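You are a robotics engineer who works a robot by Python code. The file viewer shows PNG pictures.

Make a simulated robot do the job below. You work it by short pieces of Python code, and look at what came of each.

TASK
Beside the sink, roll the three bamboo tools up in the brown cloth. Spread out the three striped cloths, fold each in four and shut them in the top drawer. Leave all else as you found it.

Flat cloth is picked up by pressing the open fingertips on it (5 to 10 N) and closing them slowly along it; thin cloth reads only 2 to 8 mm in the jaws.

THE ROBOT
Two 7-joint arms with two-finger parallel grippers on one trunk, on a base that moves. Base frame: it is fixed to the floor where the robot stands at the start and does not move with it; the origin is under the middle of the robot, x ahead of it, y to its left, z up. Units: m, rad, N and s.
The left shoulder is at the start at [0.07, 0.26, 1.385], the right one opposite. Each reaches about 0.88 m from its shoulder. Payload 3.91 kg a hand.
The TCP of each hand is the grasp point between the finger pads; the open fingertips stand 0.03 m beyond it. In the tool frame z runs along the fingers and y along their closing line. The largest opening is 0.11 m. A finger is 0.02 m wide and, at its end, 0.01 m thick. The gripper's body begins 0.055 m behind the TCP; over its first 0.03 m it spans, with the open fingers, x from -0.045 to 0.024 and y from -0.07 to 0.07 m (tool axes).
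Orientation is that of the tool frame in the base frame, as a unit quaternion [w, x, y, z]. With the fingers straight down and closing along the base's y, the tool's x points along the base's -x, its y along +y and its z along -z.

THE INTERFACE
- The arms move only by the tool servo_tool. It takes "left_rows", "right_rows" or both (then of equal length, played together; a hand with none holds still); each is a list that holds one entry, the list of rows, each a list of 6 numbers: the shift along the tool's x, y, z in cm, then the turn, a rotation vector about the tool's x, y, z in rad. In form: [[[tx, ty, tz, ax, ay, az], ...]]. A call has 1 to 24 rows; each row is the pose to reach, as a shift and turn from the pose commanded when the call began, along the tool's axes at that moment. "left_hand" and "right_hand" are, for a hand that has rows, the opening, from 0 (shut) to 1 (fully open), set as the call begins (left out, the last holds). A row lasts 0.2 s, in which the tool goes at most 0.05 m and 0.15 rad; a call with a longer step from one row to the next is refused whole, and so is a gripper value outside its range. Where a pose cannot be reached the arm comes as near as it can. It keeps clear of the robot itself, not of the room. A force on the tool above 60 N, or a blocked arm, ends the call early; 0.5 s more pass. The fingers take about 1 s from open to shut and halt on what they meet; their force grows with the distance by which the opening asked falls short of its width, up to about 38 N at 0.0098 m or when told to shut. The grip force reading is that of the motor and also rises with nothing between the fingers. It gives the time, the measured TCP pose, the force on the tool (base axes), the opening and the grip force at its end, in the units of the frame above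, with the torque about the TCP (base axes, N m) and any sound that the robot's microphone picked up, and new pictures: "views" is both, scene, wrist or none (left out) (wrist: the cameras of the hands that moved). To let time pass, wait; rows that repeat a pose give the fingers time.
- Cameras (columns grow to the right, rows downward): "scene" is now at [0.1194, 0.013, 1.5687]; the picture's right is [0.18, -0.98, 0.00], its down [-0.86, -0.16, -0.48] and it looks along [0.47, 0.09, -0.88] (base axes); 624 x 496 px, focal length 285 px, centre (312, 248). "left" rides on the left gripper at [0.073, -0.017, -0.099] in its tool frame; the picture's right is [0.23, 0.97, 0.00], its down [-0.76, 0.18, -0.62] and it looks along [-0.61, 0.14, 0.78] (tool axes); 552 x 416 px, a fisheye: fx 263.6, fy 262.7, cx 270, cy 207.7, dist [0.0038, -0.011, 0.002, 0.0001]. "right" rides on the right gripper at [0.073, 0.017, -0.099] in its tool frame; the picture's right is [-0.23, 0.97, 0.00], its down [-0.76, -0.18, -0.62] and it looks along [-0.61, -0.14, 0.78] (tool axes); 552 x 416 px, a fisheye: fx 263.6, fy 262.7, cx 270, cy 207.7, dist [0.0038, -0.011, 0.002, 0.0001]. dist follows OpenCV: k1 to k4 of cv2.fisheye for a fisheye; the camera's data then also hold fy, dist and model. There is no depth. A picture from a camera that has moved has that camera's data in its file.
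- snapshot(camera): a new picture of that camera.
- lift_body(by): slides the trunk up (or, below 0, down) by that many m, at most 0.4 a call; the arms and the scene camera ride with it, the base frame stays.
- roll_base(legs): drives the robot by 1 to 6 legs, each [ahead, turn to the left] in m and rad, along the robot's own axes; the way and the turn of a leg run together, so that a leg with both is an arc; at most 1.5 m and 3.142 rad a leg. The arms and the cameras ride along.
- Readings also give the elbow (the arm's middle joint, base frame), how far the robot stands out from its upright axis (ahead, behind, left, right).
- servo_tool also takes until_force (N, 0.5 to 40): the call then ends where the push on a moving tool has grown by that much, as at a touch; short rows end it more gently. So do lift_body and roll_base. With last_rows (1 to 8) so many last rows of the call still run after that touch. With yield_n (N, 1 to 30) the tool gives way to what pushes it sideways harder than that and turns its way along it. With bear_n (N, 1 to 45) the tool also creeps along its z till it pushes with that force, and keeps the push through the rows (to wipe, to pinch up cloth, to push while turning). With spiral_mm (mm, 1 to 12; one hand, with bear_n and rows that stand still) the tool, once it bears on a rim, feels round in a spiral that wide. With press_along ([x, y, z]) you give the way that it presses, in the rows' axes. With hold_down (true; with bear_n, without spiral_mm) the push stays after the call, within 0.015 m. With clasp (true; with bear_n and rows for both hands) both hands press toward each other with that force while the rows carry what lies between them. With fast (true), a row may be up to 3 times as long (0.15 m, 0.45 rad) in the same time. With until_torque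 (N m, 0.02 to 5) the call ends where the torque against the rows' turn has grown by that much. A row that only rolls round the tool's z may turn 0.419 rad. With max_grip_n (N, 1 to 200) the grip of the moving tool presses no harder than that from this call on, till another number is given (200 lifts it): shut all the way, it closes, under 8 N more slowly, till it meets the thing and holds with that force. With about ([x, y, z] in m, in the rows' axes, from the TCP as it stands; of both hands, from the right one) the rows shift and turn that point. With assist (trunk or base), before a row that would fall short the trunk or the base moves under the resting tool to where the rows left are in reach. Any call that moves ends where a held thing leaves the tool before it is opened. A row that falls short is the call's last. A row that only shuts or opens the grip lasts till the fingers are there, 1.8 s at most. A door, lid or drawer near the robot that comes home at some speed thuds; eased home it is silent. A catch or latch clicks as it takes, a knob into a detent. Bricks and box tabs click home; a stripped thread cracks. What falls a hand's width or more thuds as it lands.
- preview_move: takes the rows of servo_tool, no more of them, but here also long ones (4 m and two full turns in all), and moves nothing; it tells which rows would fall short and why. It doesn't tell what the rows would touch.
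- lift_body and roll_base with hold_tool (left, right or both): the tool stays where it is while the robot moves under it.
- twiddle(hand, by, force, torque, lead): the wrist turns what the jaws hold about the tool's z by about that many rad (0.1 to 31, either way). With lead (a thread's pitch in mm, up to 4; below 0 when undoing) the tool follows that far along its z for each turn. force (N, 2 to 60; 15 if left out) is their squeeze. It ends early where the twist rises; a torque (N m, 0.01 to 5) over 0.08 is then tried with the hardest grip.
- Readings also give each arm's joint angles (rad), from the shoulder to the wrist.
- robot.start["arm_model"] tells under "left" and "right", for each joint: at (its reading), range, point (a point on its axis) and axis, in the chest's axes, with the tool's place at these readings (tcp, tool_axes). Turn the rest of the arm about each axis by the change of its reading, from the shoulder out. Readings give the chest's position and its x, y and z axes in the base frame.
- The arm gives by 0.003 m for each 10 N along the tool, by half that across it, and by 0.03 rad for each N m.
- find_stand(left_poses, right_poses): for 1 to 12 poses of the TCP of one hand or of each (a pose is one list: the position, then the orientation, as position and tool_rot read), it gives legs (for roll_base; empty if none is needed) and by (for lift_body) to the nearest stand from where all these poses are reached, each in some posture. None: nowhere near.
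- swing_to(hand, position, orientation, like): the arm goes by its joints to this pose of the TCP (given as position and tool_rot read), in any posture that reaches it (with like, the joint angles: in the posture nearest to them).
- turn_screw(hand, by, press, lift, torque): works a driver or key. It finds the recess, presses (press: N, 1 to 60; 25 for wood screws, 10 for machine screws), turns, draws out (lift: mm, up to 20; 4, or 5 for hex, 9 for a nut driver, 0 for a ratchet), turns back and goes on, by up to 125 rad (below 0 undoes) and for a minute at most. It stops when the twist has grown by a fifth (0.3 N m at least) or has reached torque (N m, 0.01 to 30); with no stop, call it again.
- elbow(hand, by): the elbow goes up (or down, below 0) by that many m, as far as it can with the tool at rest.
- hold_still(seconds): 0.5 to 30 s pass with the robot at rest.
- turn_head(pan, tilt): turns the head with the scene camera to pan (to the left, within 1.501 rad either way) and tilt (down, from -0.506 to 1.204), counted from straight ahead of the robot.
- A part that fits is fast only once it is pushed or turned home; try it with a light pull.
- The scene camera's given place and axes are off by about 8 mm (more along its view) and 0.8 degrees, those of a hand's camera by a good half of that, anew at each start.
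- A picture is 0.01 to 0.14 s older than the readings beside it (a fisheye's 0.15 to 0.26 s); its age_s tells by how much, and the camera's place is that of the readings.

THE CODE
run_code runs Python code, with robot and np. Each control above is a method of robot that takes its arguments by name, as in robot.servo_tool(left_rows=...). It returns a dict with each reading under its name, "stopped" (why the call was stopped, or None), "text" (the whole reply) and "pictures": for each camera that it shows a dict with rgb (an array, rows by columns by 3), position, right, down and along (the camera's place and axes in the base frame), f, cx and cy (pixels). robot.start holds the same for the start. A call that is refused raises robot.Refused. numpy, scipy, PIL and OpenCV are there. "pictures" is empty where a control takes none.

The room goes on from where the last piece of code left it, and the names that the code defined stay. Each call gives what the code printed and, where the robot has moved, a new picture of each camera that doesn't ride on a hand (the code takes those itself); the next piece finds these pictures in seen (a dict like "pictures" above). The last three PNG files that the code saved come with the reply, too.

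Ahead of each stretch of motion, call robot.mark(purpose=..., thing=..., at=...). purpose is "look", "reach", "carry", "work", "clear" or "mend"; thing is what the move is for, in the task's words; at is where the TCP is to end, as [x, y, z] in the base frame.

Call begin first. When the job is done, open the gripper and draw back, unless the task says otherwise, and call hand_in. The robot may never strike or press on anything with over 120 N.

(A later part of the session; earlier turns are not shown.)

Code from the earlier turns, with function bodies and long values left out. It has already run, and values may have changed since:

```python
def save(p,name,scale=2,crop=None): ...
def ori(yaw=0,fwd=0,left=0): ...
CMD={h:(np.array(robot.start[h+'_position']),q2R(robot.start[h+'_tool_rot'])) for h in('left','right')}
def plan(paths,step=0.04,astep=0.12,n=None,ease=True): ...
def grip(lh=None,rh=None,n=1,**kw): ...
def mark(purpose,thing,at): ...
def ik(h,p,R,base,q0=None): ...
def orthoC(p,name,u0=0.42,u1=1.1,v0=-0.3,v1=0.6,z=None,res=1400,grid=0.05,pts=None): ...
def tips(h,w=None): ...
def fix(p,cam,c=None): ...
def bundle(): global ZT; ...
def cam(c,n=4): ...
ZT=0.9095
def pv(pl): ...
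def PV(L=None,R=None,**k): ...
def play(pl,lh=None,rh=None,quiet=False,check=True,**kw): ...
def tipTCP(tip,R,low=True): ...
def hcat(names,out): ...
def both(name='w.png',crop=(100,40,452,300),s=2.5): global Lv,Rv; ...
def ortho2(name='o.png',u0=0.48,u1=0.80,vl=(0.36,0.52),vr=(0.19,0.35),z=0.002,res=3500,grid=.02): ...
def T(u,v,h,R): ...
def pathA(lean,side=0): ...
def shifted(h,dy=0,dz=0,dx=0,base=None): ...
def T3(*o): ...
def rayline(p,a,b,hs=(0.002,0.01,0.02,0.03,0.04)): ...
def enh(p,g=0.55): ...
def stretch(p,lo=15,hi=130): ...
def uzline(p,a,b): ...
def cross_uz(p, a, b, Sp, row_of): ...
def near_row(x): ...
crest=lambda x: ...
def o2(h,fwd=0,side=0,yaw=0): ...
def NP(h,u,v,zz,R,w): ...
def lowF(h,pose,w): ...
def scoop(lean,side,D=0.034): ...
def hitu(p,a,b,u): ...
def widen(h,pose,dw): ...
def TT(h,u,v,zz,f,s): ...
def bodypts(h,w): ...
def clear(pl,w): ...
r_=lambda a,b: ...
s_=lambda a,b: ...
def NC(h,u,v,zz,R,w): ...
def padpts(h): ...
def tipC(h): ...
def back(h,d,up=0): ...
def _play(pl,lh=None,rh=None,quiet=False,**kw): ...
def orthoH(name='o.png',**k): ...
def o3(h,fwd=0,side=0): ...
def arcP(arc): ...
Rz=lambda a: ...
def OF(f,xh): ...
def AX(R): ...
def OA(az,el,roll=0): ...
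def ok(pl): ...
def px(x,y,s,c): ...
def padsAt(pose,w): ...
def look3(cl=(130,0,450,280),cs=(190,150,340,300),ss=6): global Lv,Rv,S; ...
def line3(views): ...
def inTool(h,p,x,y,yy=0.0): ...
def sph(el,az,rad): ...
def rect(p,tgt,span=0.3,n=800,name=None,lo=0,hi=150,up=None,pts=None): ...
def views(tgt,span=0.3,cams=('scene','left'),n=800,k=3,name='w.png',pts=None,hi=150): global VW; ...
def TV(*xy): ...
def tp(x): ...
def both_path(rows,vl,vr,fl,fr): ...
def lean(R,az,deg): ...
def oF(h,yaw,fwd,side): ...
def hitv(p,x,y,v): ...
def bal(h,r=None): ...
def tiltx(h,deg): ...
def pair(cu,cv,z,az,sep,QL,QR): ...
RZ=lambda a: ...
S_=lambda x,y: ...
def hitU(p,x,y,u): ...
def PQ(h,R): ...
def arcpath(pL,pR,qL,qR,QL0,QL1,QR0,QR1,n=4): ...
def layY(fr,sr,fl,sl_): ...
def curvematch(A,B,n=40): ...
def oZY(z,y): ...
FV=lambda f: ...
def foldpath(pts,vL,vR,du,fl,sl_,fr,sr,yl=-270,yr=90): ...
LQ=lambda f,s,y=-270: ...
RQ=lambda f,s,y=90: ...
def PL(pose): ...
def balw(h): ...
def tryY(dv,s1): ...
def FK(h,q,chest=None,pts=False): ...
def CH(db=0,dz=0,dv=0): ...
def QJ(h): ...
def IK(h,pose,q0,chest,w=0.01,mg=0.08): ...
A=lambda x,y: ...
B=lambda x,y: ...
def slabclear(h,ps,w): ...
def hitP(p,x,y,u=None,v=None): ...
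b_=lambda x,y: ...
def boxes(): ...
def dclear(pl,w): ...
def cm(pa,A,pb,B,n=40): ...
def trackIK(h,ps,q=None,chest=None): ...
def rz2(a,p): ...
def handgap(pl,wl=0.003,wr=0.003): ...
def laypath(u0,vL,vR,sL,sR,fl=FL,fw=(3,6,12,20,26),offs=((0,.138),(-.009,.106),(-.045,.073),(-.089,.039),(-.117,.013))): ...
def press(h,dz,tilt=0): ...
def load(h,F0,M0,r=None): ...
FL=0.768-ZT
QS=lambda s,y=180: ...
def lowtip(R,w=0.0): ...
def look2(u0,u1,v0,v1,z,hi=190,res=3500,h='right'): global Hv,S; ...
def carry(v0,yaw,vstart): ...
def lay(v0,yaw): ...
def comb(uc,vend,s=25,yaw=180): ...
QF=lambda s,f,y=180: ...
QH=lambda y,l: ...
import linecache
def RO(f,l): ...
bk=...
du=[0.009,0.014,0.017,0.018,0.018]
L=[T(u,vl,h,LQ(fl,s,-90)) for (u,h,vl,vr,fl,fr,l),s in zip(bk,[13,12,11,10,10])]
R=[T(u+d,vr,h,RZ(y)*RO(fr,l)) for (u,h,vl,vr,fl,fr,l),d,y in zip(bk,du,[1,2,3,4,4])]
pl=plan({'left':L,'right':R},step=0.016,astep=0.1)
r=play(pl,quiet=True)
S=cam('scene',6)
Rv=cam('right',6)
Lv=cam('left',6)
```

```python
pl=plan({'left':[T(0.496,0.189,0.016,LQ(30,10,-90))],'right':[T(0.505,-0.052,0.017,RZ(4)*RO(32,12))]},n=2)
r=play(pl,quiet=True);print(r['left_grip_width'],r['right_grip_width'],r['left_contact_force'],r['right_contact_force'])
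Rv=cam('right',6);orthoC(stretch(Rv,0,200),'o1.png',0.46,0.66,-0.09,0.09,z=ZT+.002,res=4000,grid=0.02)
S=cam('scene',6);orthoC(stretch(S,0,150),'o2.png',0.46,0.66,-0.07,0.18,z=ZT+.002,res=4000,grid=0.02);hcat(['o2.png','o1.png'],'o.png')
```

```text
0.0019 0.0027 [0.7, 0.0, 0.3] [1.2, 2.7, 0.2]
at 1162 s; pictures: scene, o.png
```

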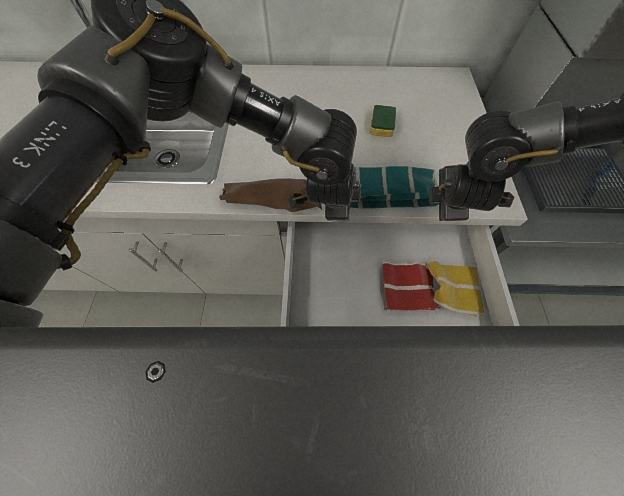

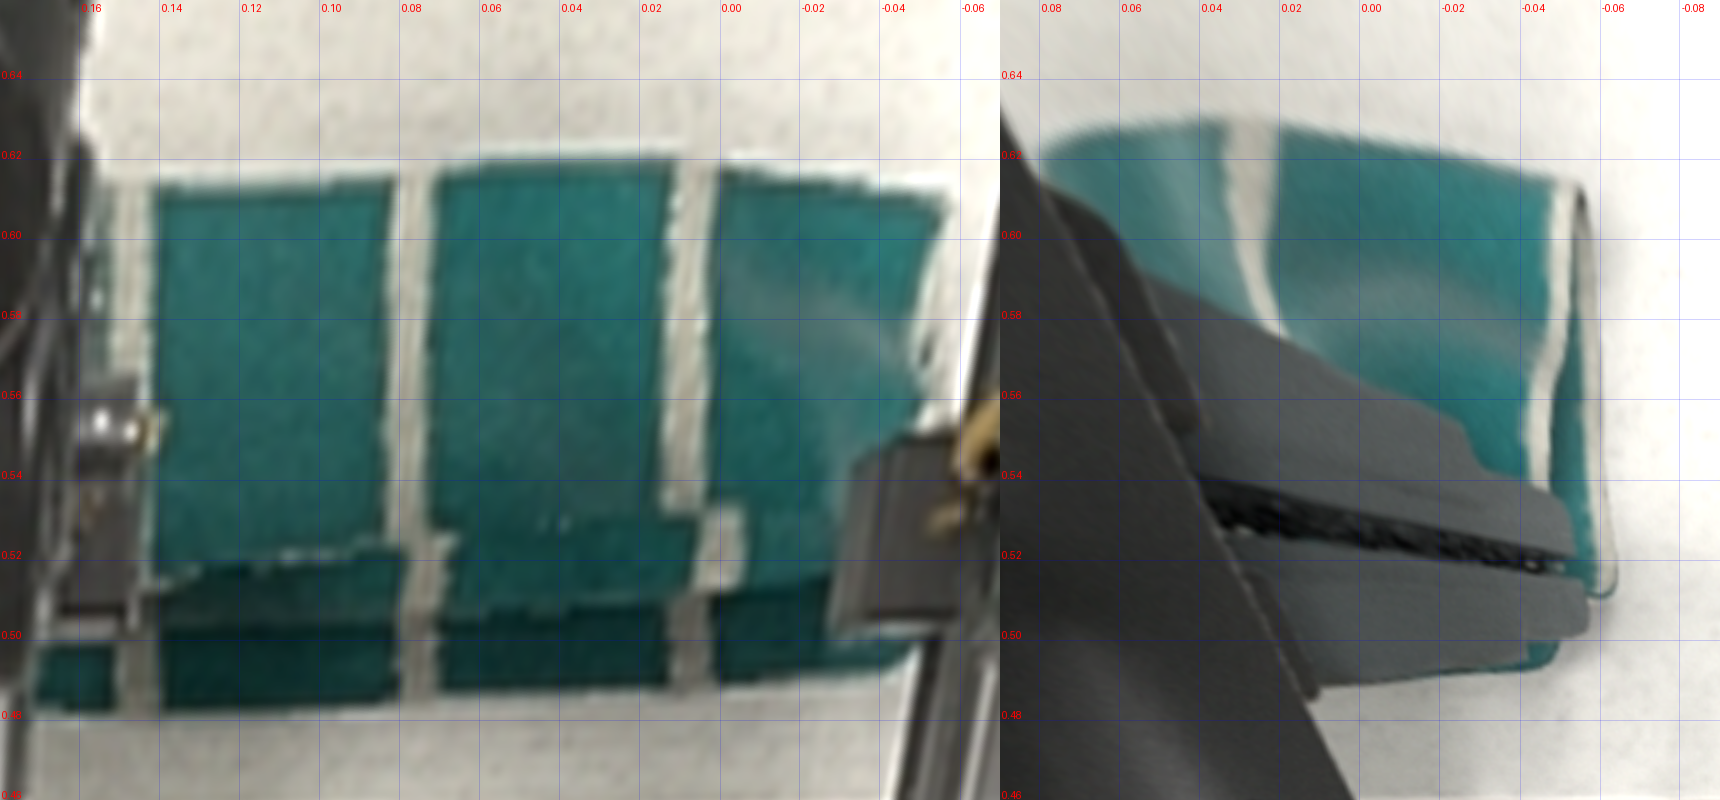

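```python
pl=plan({'left':[T(0.492,0.189,0.015,LQ(46,10,-90))],'right':[T(0.499,-0.049,0.016,RZ(3)*RO(47,12))]},n=3)
print(pv(pl)['text'][:200],clear(pl,0.003),handgap(pl))
r=play(pl,quiet=True);print(r['left_grip_width'],r['right_grip_width'],r['left_contact_force'],r['right_contact_force'])
S=cam('scene',6);orthoC(stretch(S,0,150),'o2.png',0.44,0.66,-0.09,0.24,z=ZT+.002,res=4000,grid=0.02)
both('w.png',(60,0,492,330),2)
```

```text
every row is in reach {'left': (0.0069, 0.0655), 'right': (0.0076, 0.0571)} 0.128
0.0019 0.0023 [0.8, 0.1, 0.2] [1.2, 2.0, 0.1]
at 1164 s; pictures: scene, o2.png, w.png
```

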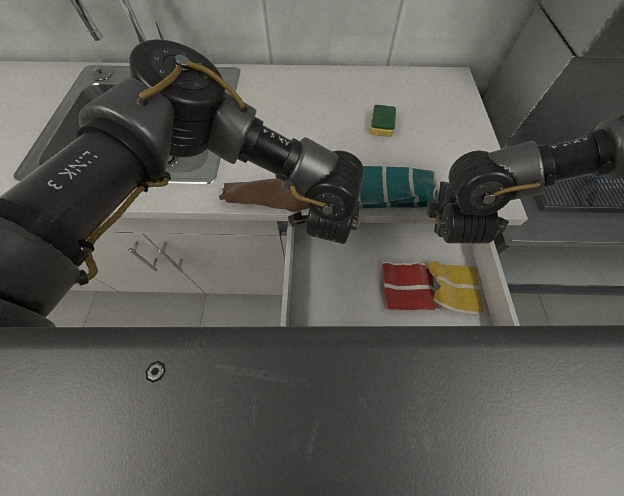

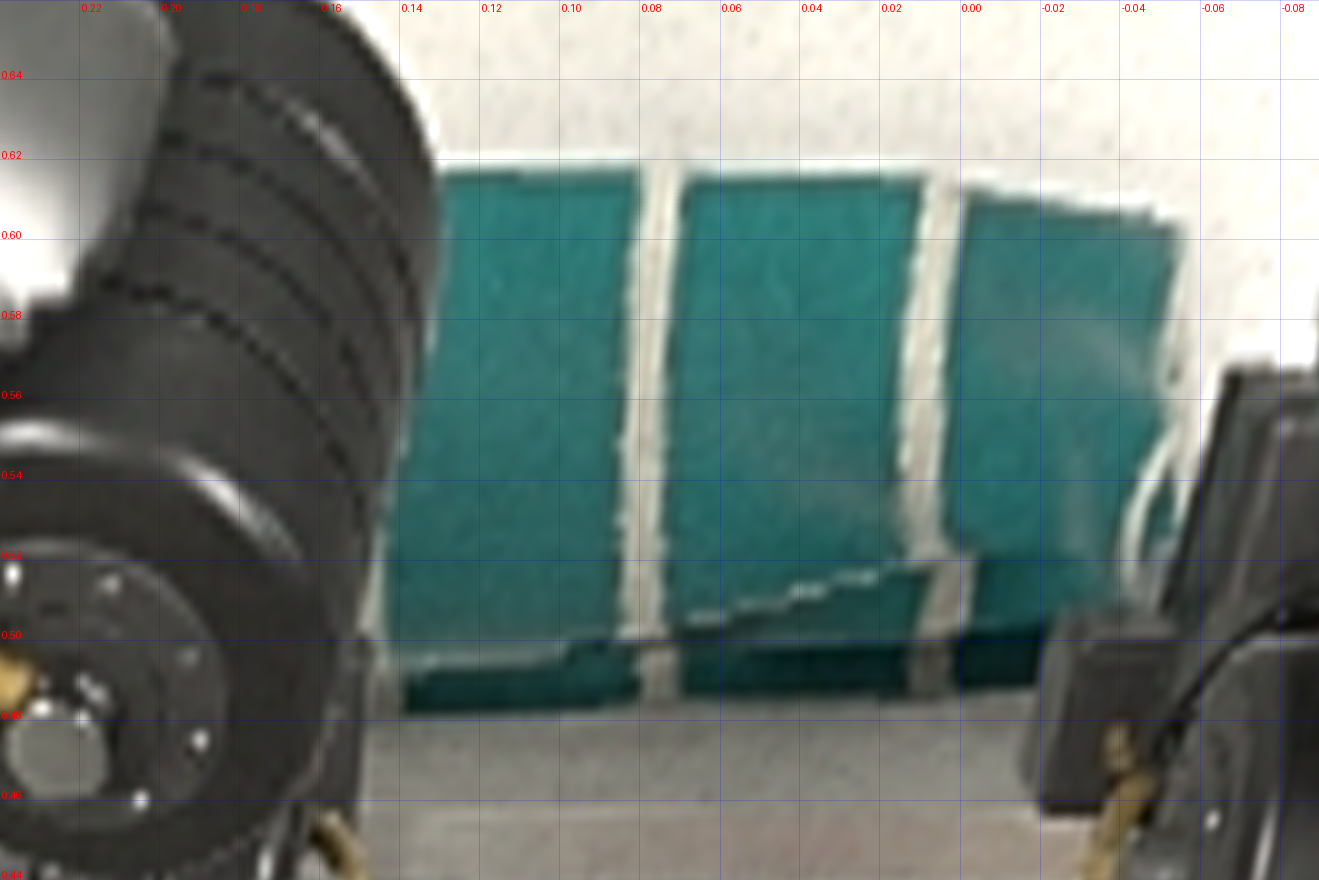

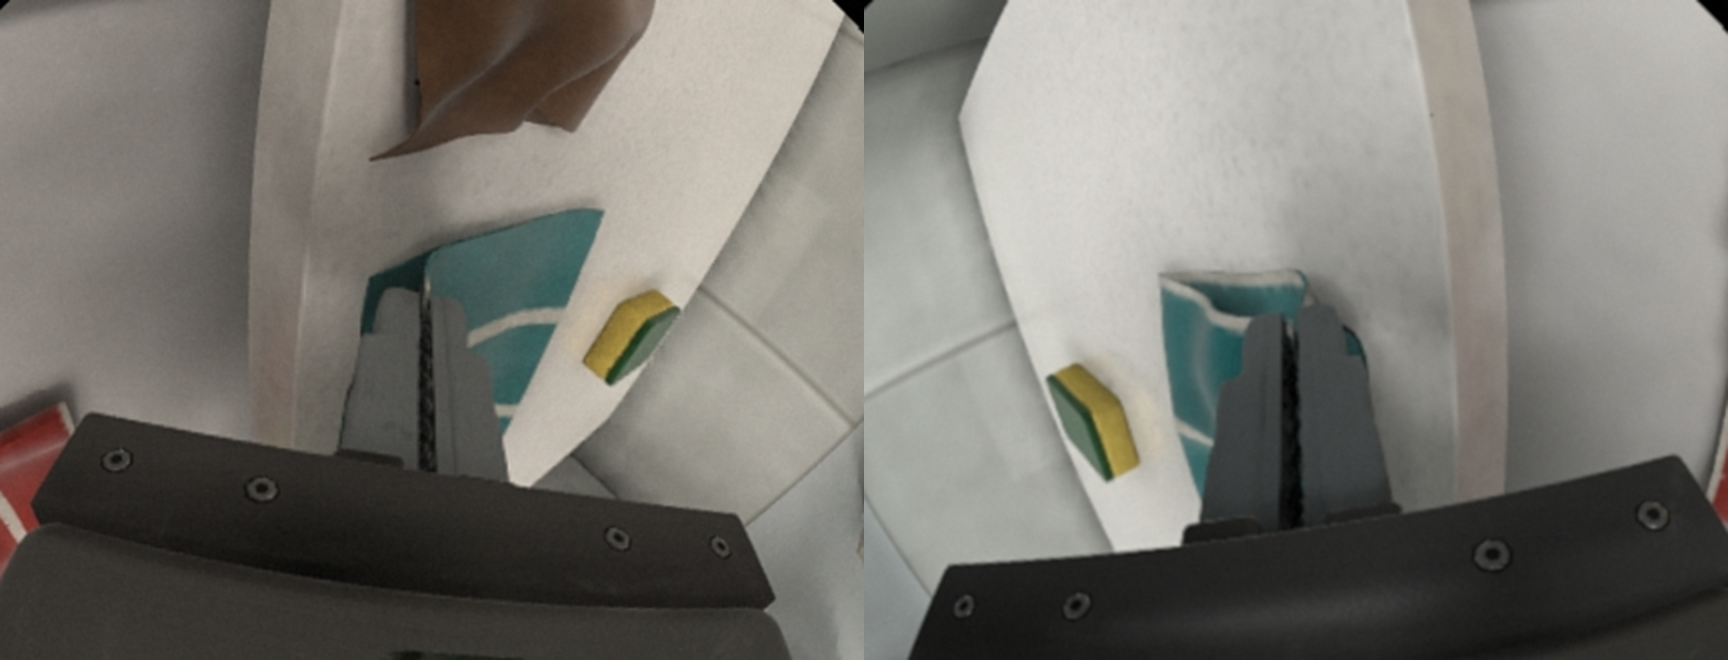

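```python
L=[T(0.491,0.189,0.0185,LQ(46,10,-90)),T(0.489,0.189,0.020,LQ(46,10,-90)),T(0.482,0.189,0.021,LQ(46,10,-90)),T(0.468,0.190,0.025,LQ(45,10,-90)),T(0.450,0.194,0.040,LQ(42,10,-90)),T(0.435,0.205,0.07,LQ(36,10,-90))]
R=[T(0.498,-0.049,0.0195,RZ(3)*RO(47,12)),T(0.496,-0.049,0.021,RZ(3)*RO(47,12)),T(0.489,-0.049,0.022,RZ(3)*RO(47,12)),T(0.475,-0.050,0.025,RZ(3)*RO(46,12)),T(0.457,-0.052,0.040,RZ(4)*RO(43,11)),T(0.445,-0.052,0.07,RZ(7)*RO(37,9))]
pl={'left':L,'right':R}
print(pv(pl)['text'][:200],clear(pl,0.018))
mark('clear','teal striped cloth',L[-1][0])
r=play(pl,lh=0.018,rh=0.018,quiet=True);print(r['left_grip_width'],r['right_grip_width'])
S=cam('scene',6);orthoC(stretch(S,0,150),'o2.png',0.44,0.66,-0.09,0.24,z=ZT+.002,res=4000,grid=0.02)
both('w.png',(60,60,492,390),2)
```

```text
every row is in reach {'left': (0.005, 0.0687), 'right': (0.0056, 0.0603)}
0.0179 0.0182
at 1166 s; pictures: scene, o2.png, w.png
```

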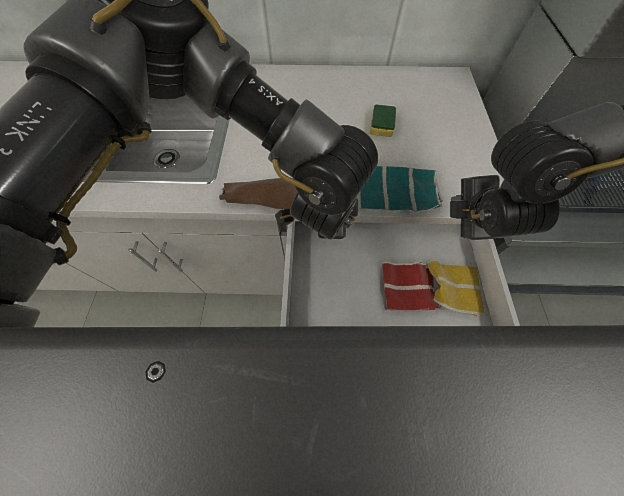

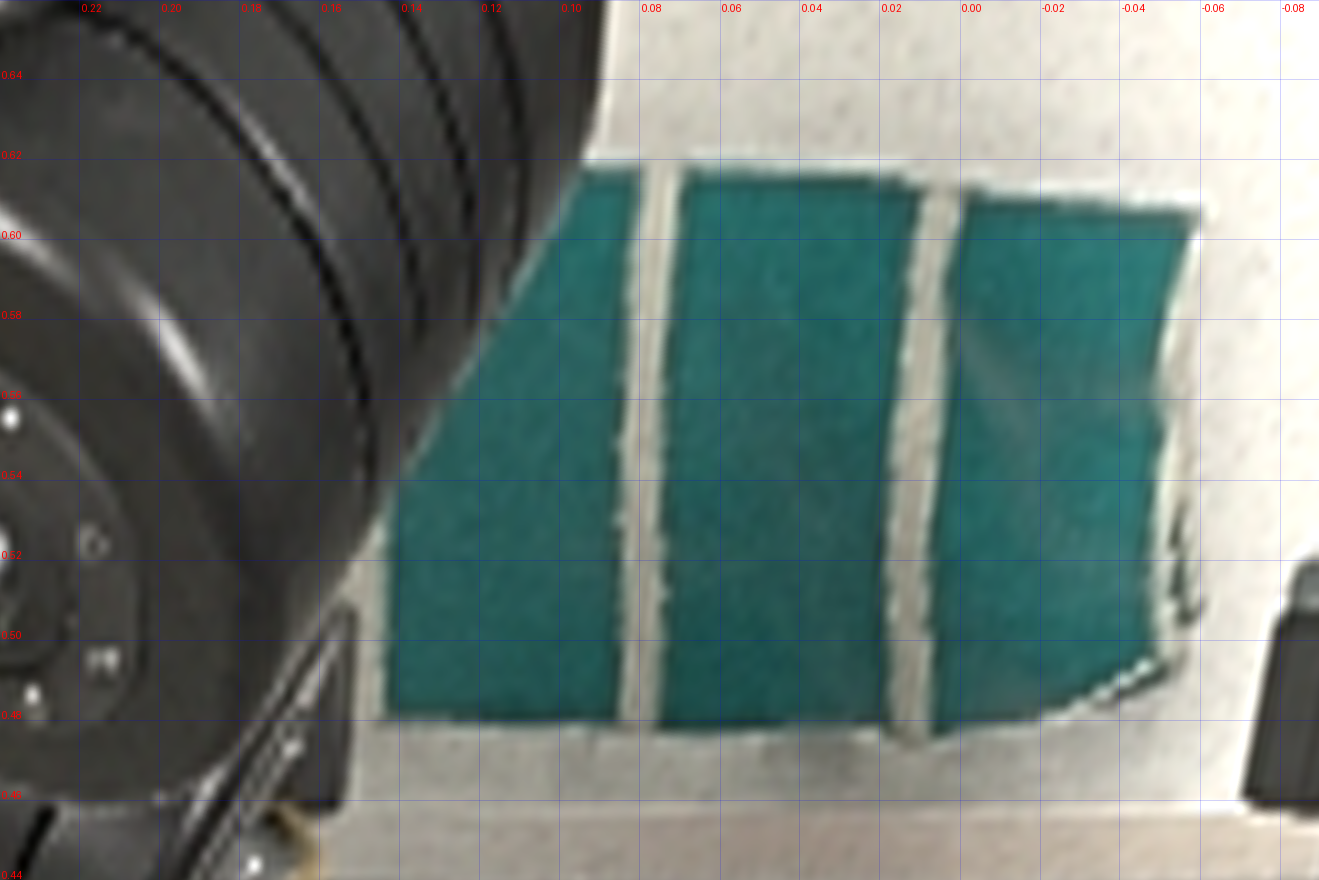

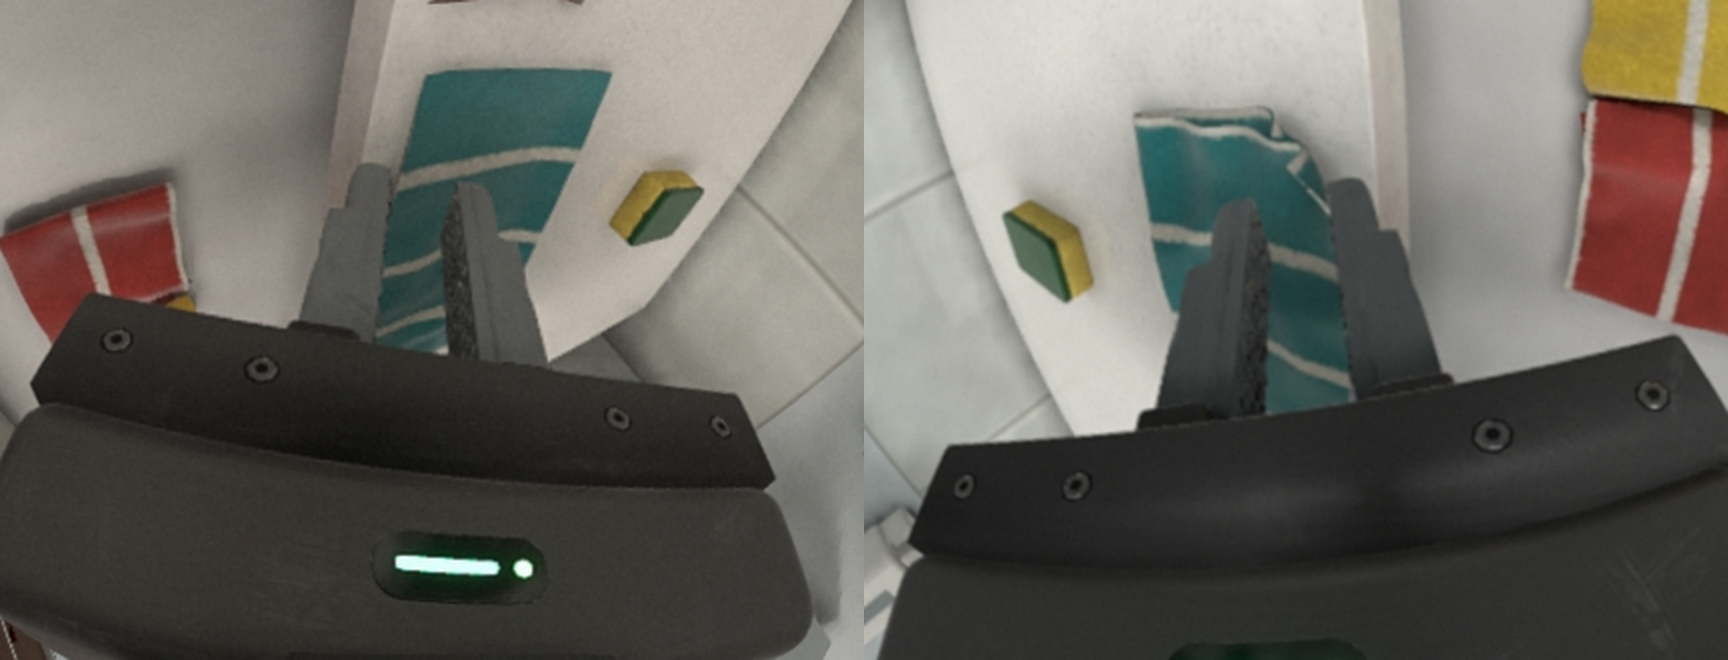

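```python
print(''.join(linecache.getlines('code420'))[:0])
L=[T(0.40,0.29,0.12,LQ(22,9,-90)),T(0.37,0.45,0.14,LQ(10,5,-90)),T(0.35,0.62,0.14,LQ(5,0,-90))]
R=[T(0.475,-0.03,0.095,FV(22)*QH(118,3)),T(0.525,0.035,0.095,FV(6)*QH(155,0)),T(0.549,0.0725,0.06,ori(180))]
pl=plan({'left':L,'right':R},step=0.04,astep=0.125)
print(len(pl['left']),pv(pl)['text'][:300],clear(pl,0.082),handgap(pl,0.018,0.082))
for h in pl:
    tk=trackIK(h,pl[h]);print(h,np.array([x[0] for x in tk])[[0,-1]].round(2),max(x[1] for x in tk))
```

```text
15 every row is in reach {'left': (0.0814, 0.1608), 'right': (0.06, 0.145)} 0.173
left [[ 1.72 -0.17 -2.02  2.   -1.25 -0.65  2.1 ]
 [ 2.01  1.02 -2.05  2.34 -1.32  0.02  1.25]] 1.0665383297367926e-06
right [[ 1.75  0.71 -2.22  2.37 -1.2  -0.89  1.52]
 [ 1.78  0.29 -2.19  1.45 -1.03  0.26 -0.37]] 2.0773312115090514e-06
at 1166 s; pictures: scene
```

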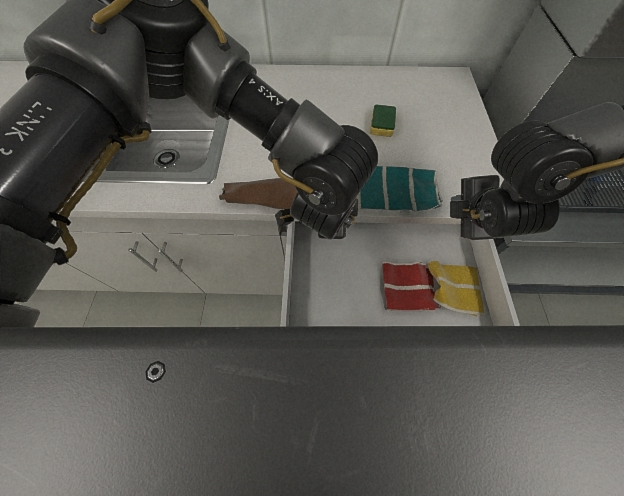

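```python
mark('reach','teal striped cloth, middle of the folded strip',T(0.549,0.0725,0.0,ori(180))[0])
r=play(pl,rh=0.082,quiet=True);print(r['right_grip_width'],r['stopped'])
F0=np.array(r['right_contact_force']);M0=np.array(r['right_moment']);print(F0,M0)
Hv=cam('right',6);S=cam('scene',6)
orthoC(stretch(Hv,0,190),'o1.png',0.45,0.65,-0.09,0.24,z=ZT+.003,res=3600,grid=0.02)
orthoC(stretch(S,0,190),'o2.png',0.45,0.65,-0.09,0.24,z=ZT+.003,res=3600,grid=0.02)
```

```text
0.0817 None
[1.  1.9 0.1] [-0.27  0.16  0.  ]
at 1170 s; pictures: scene, o1.png, o2.png
```

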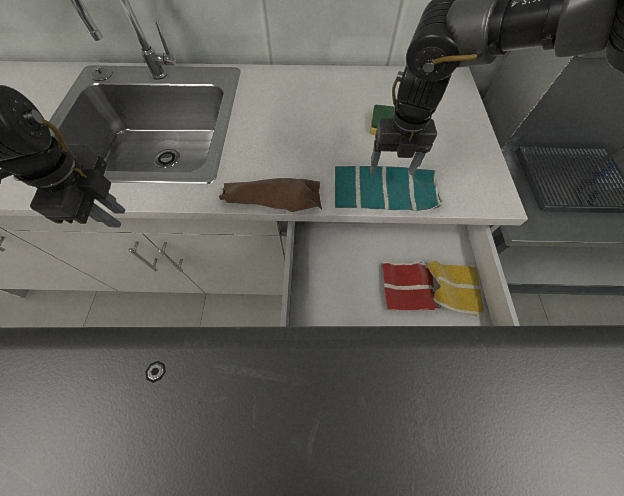

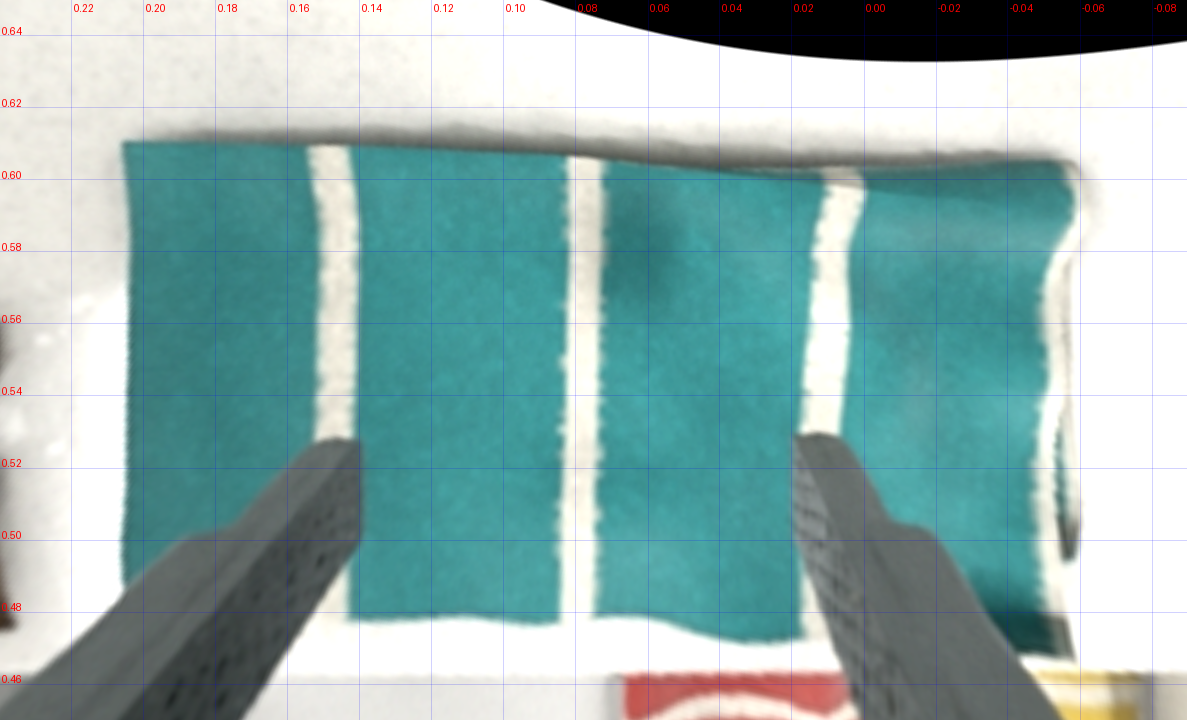

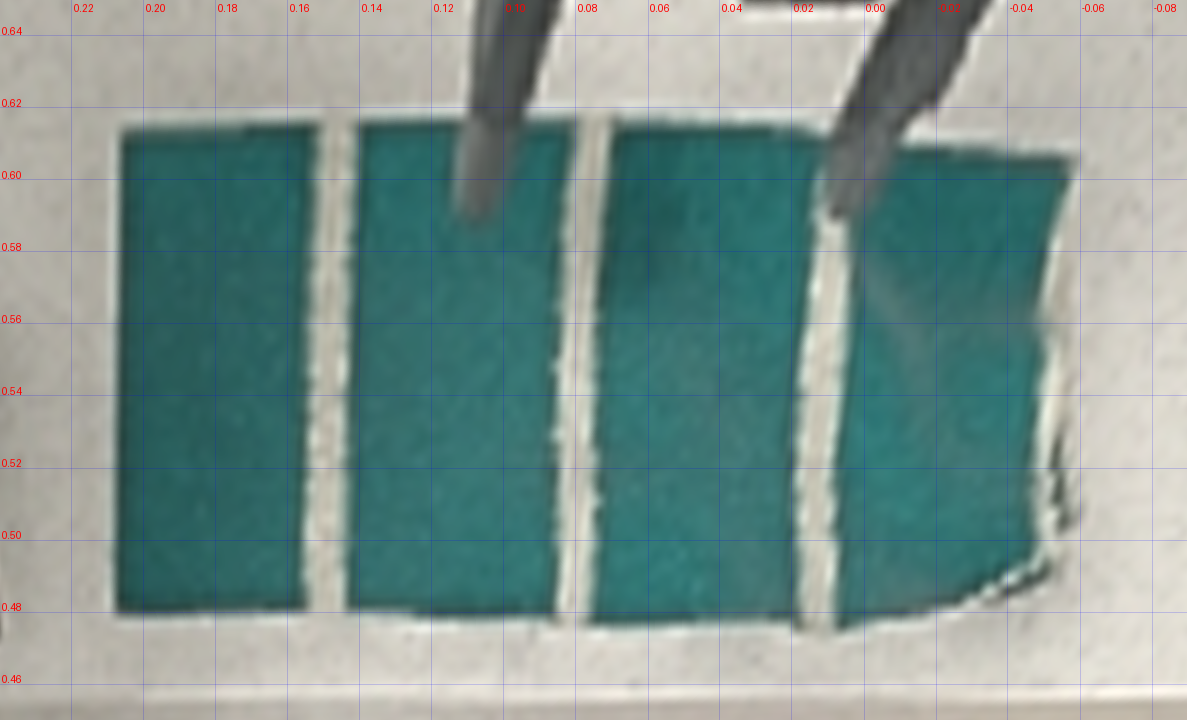

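```python
Rq=ori(179)
pl=plan({'right':[T(0.546,0.074,0.008,Rq),T(0.546,0.074,0.0015,Rq)]},step=0.02)
pl['right']+= [T(0.546,0.074,0.0003,Rq)]*3
r=play(pl,quiet=True);print(load('right',F0,M0),tipC('right'))
```

```text
{'Fz': 6.2, 'bal': 0.02, 'F': array([-0.2, -0.6,  6.2]), 'w': 0.0817} [0.546  0.074  0.0003]
at 1172 s; pictures: scene
```

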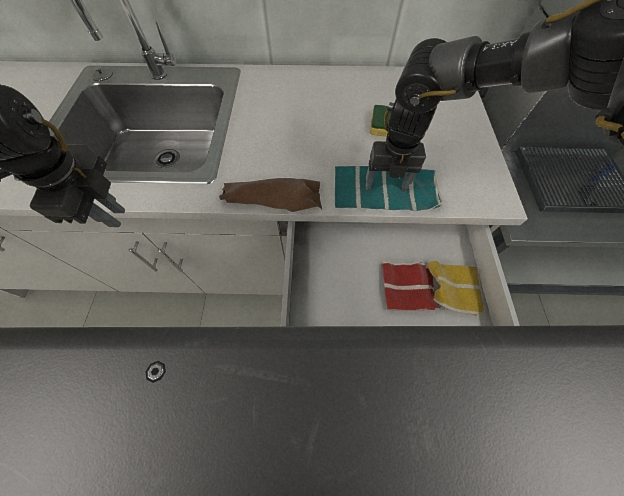

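```python
mark('work','teal striped cloth, second fold',CMD['right'][0])
r=grip(rh=0,n=16,max_grip_n=7.5,check=False,quiet=True);print(load('right',F0,M0),r['right_grasp_force'])
views((0.546,0.074,0.015),0.26,cams=('scene','right'),n=880,k=4,hi=190)
```

```text
{'Fz': 5.5, 'bal': -1.32, 'F': array([-0.3, -0.5,  5.5]), 'w': 0.0034} 11.5
at 1180 s; pictures: scene, w.png
```

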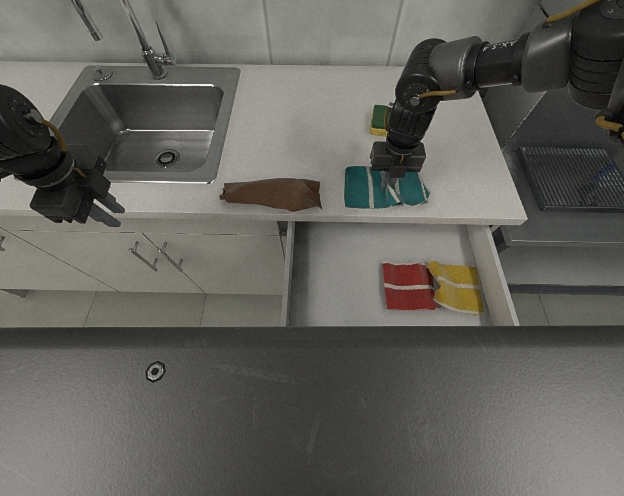

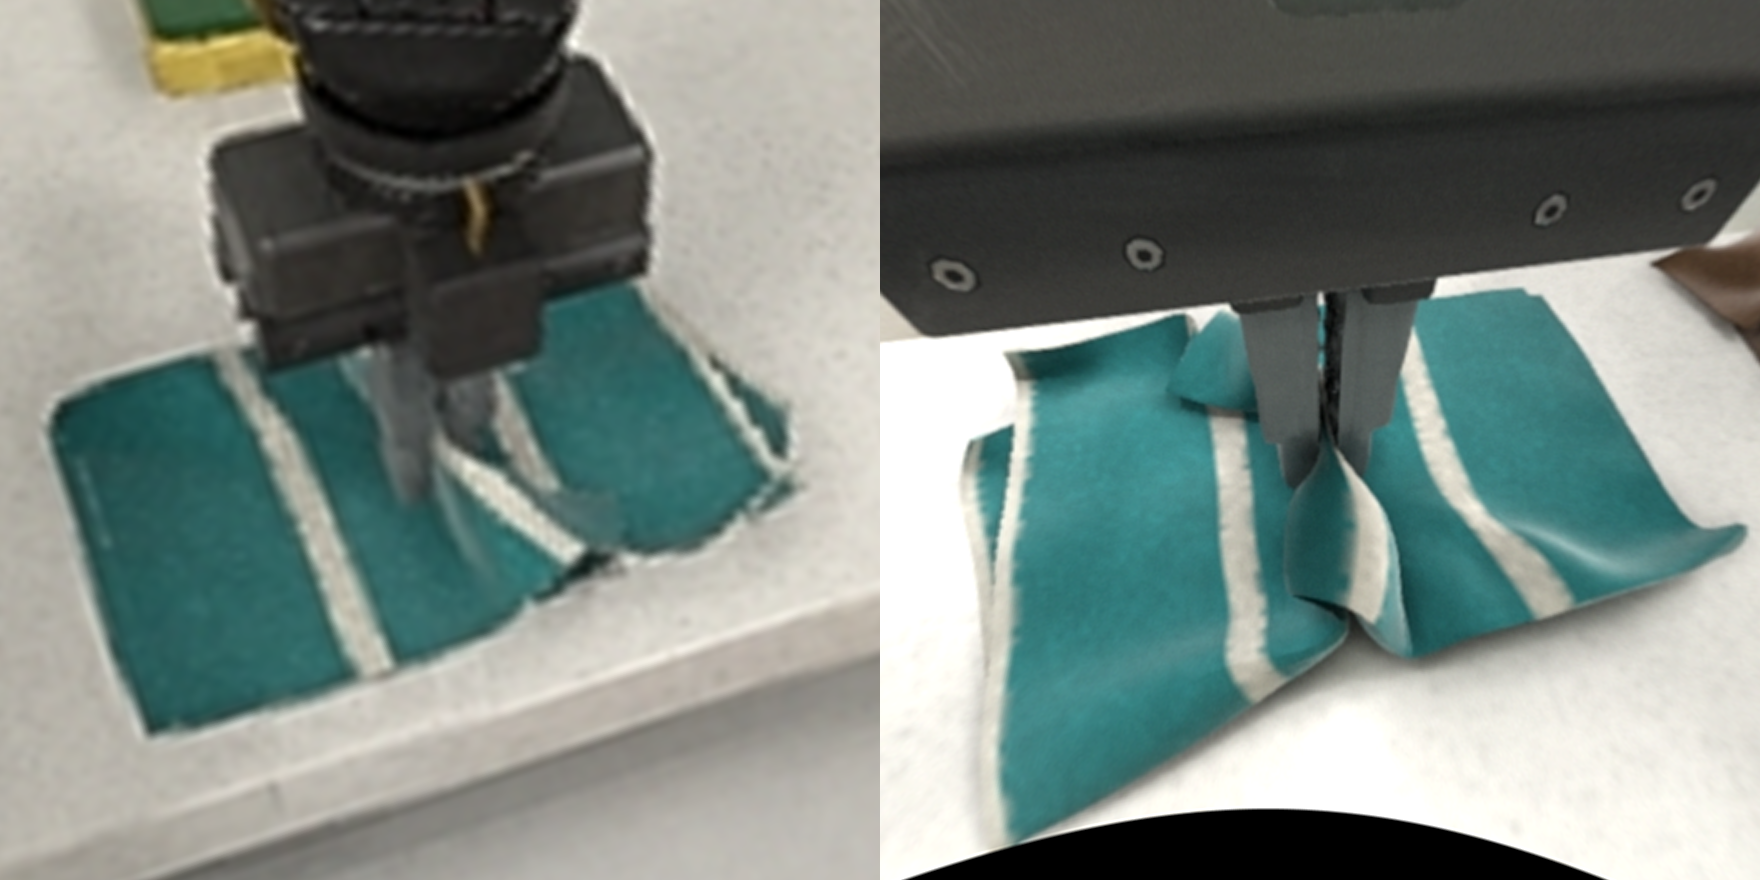

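```python
pl=plan({'right':[T(0.546,0.074,0.065,Rq)]},step=0.016)
pl['right']=[CMD['right']]*2+pl['right']
r=play(pl,rh=0,max_grip_n=22,quiet=True,check=False);print(r['right_grip_width'],r['right_grasp_force'])
views((0.546,0.074,0.04),0.26,cams=('scene','right'),n=880,k=4,hi=190)
```

```text
0.003 23.2
at 1182 s; pictures: scene, w.png
```

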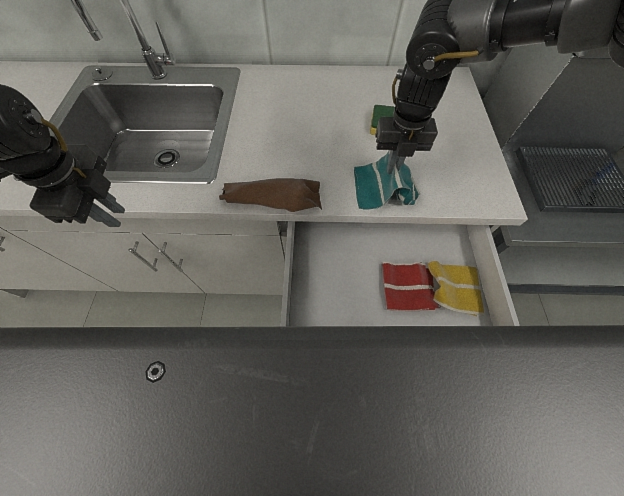

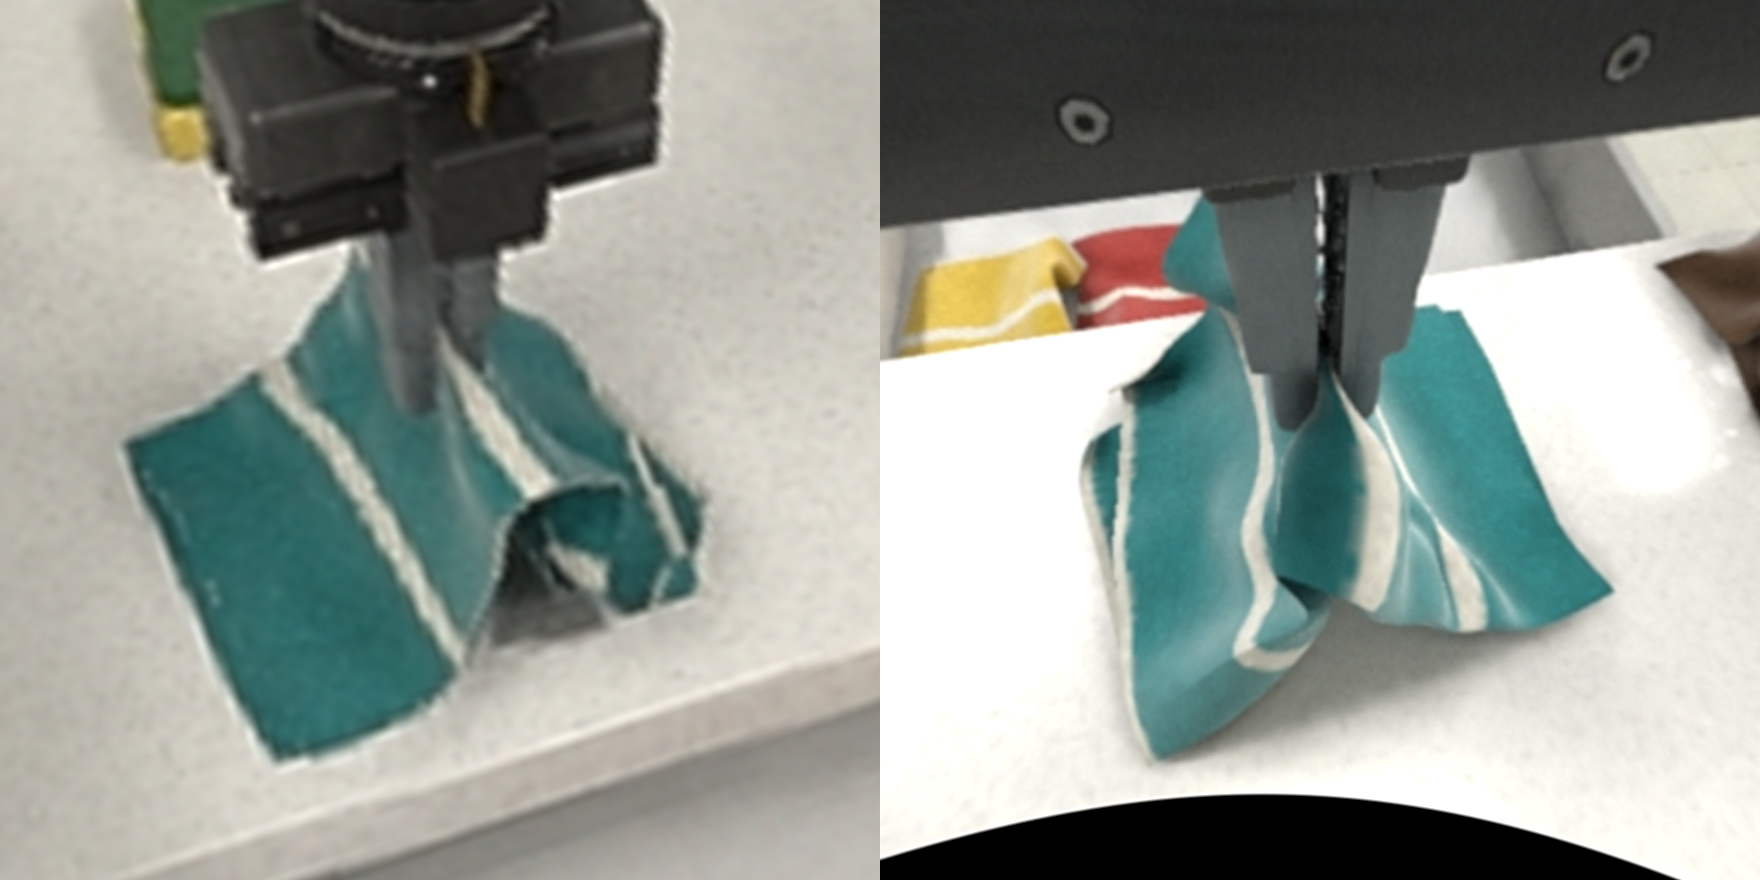

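```python
pl=plan({'right':[T(0.544,0.074,0.11,Rq),T(0.535,0.076,0.14,Rq)]},step=0.02)
r=play(pl,quiet=True);print(r['right_grip_width'],r['right_grasp_force'])
views((0.535,0.076,0.09),0.26,cams=('scene','right'),n=880,k=4,hi=190)
Lv=cam('left',4);save(Lv,'l.png',2,(0,0,552,416))
```

```text
0.003 24.0
at 1184 s; pictures: scene, w.png, l.png
```

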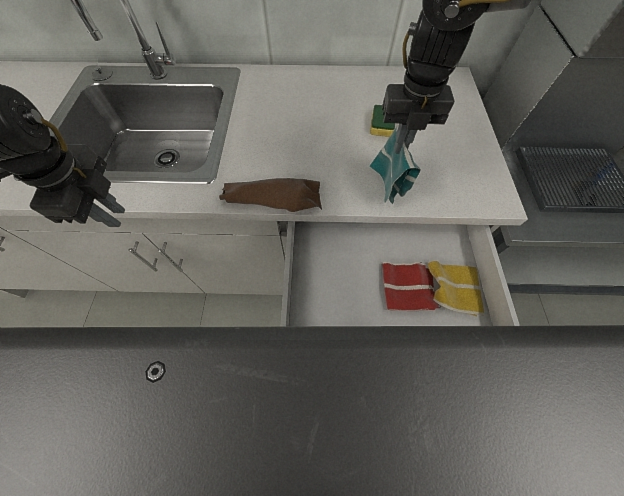

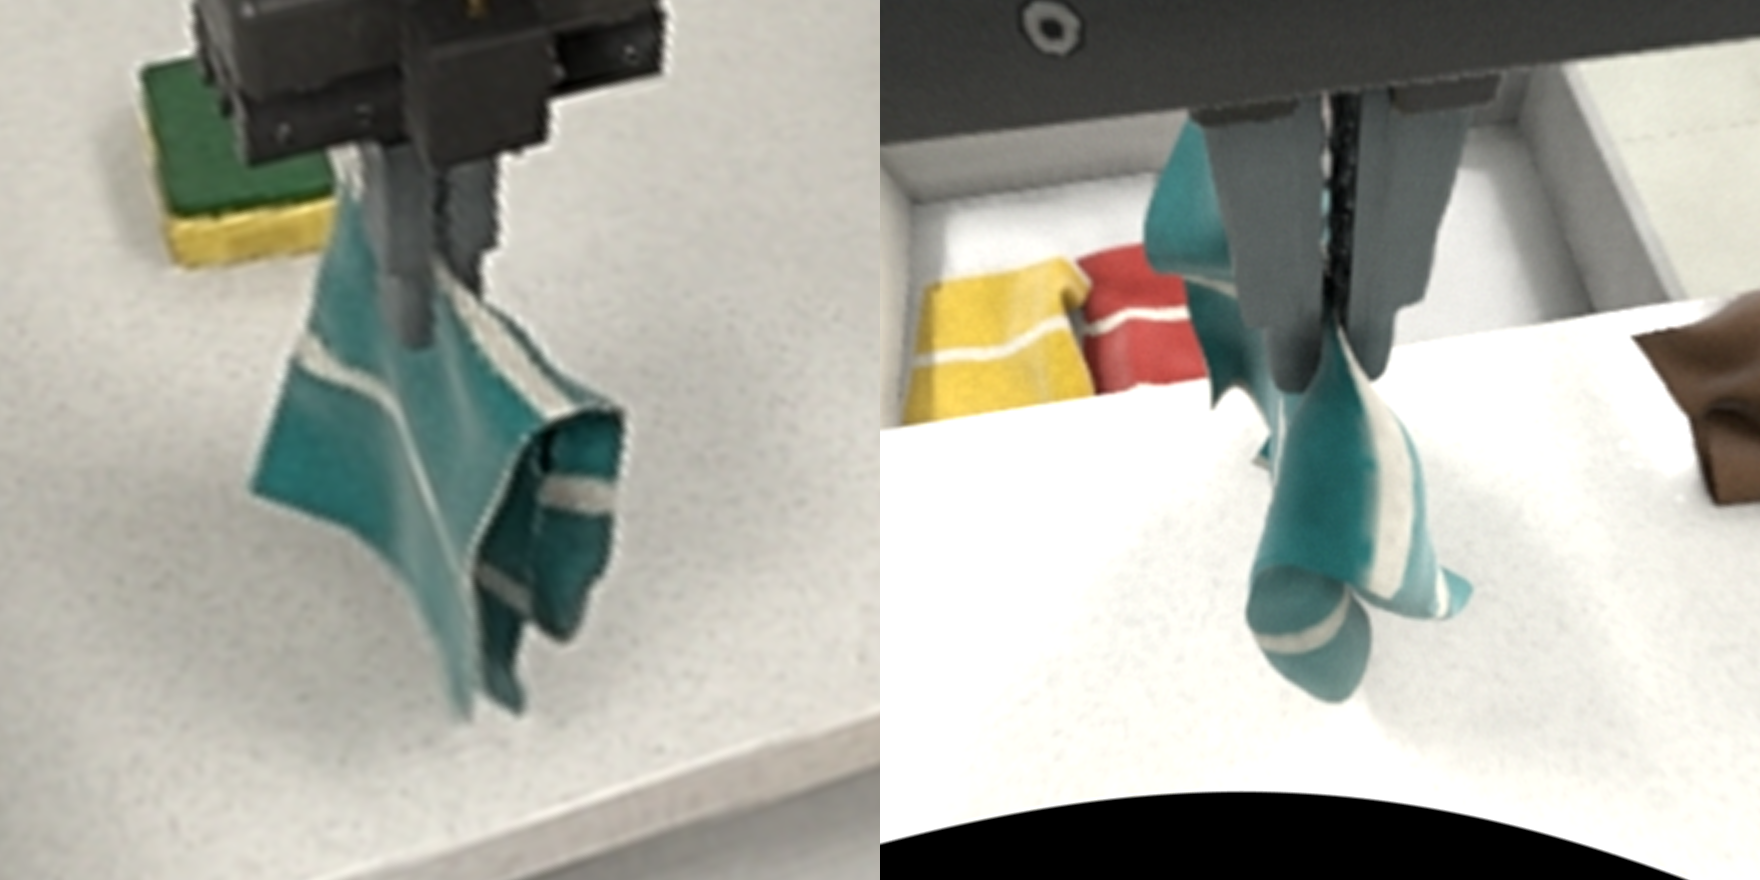

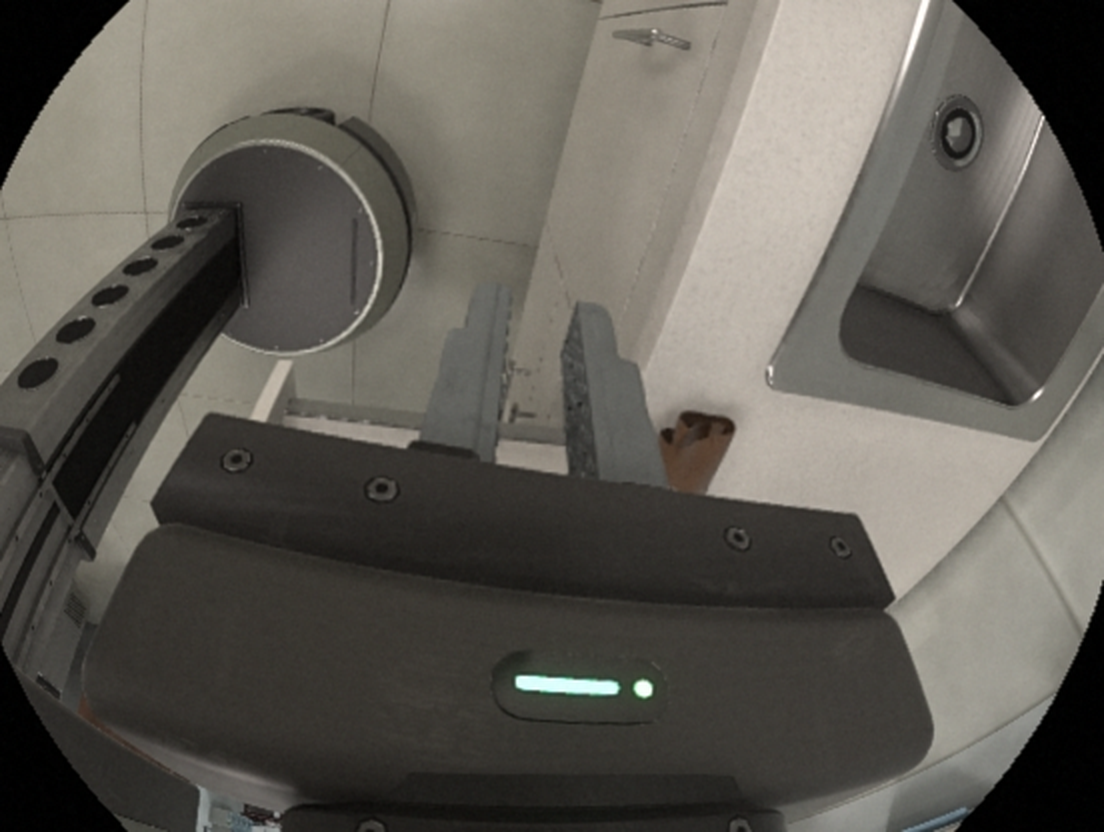

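```python
uc=0.336
go=[T(0.45,0.12,0.15,ori(179.5)),T(0.36,0.25,0.125,ori(180)),T(0.338,0.35,0.085,ori(180)),T(uc,0.378,0.035,ori(180)),T(uc,0.370,FL+0.128,QS(3))]
cb=[(0.350,.108,14),(0.327,.100,22),(0.300,.090,25),(0.274,.074,27),(0.249,.057,29),(0.227,.046,31),(0.212,.032,33),(0.204,.021,35)]
CB=[T(uc,v,FL+hh,QS(a)) for v,hh,a in cb]
pl=plan({'right':go},step=0.03)
print(len(pl['right']),pv(pl)['text'][:300],dclear(pl,0.003))
print(dclear({'right':CB},0.003))
tk=trackIK('right',pl['right']+CB);print(np.array([x[0] for x in tk])[[0,len(pl['right'])-1,-1]].round(2),max(x[1] for x in tk))
print(pv({'right':[go[0],go[1],go[2],go[4]]+CB})['text'][:300])
print(handgap({'left':[CMD['left']]*len(pl['right']),'right':pl['right']},0.018,0.003))
```

```text
17 every row is in reach {'right': {'front': (0.158, 0.159), 'L': (0.058, 0.132), 'R': (0.335, 0.355), 'floor': (0.141, 0.215), 'slab': (0.111, 0.101), 'handle': (0.276, 0.254)}}
{'right': {'front': (0.157, 0.122), 'L': (0.018, 0.098), 'R': (0.335, 0.238), 'floor': (0.022, 0.056), 'slab': (0.111, 0.023), 'handle': (0.176, 0.14)}}
[[ 1.92  0.34 -2.08  1.62 -1.17  0.31 -0.27]
 [ 1.41 -0.28 -1.83  1.5  -1.3  -0.15  0.23]
 [ 1.03  0.56 -1.88  1.84 -0.48 -0.3  -0.62]] 0.0007522672210521485
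every row is in reach
0.137
at 1184 s; pictures: scene
```

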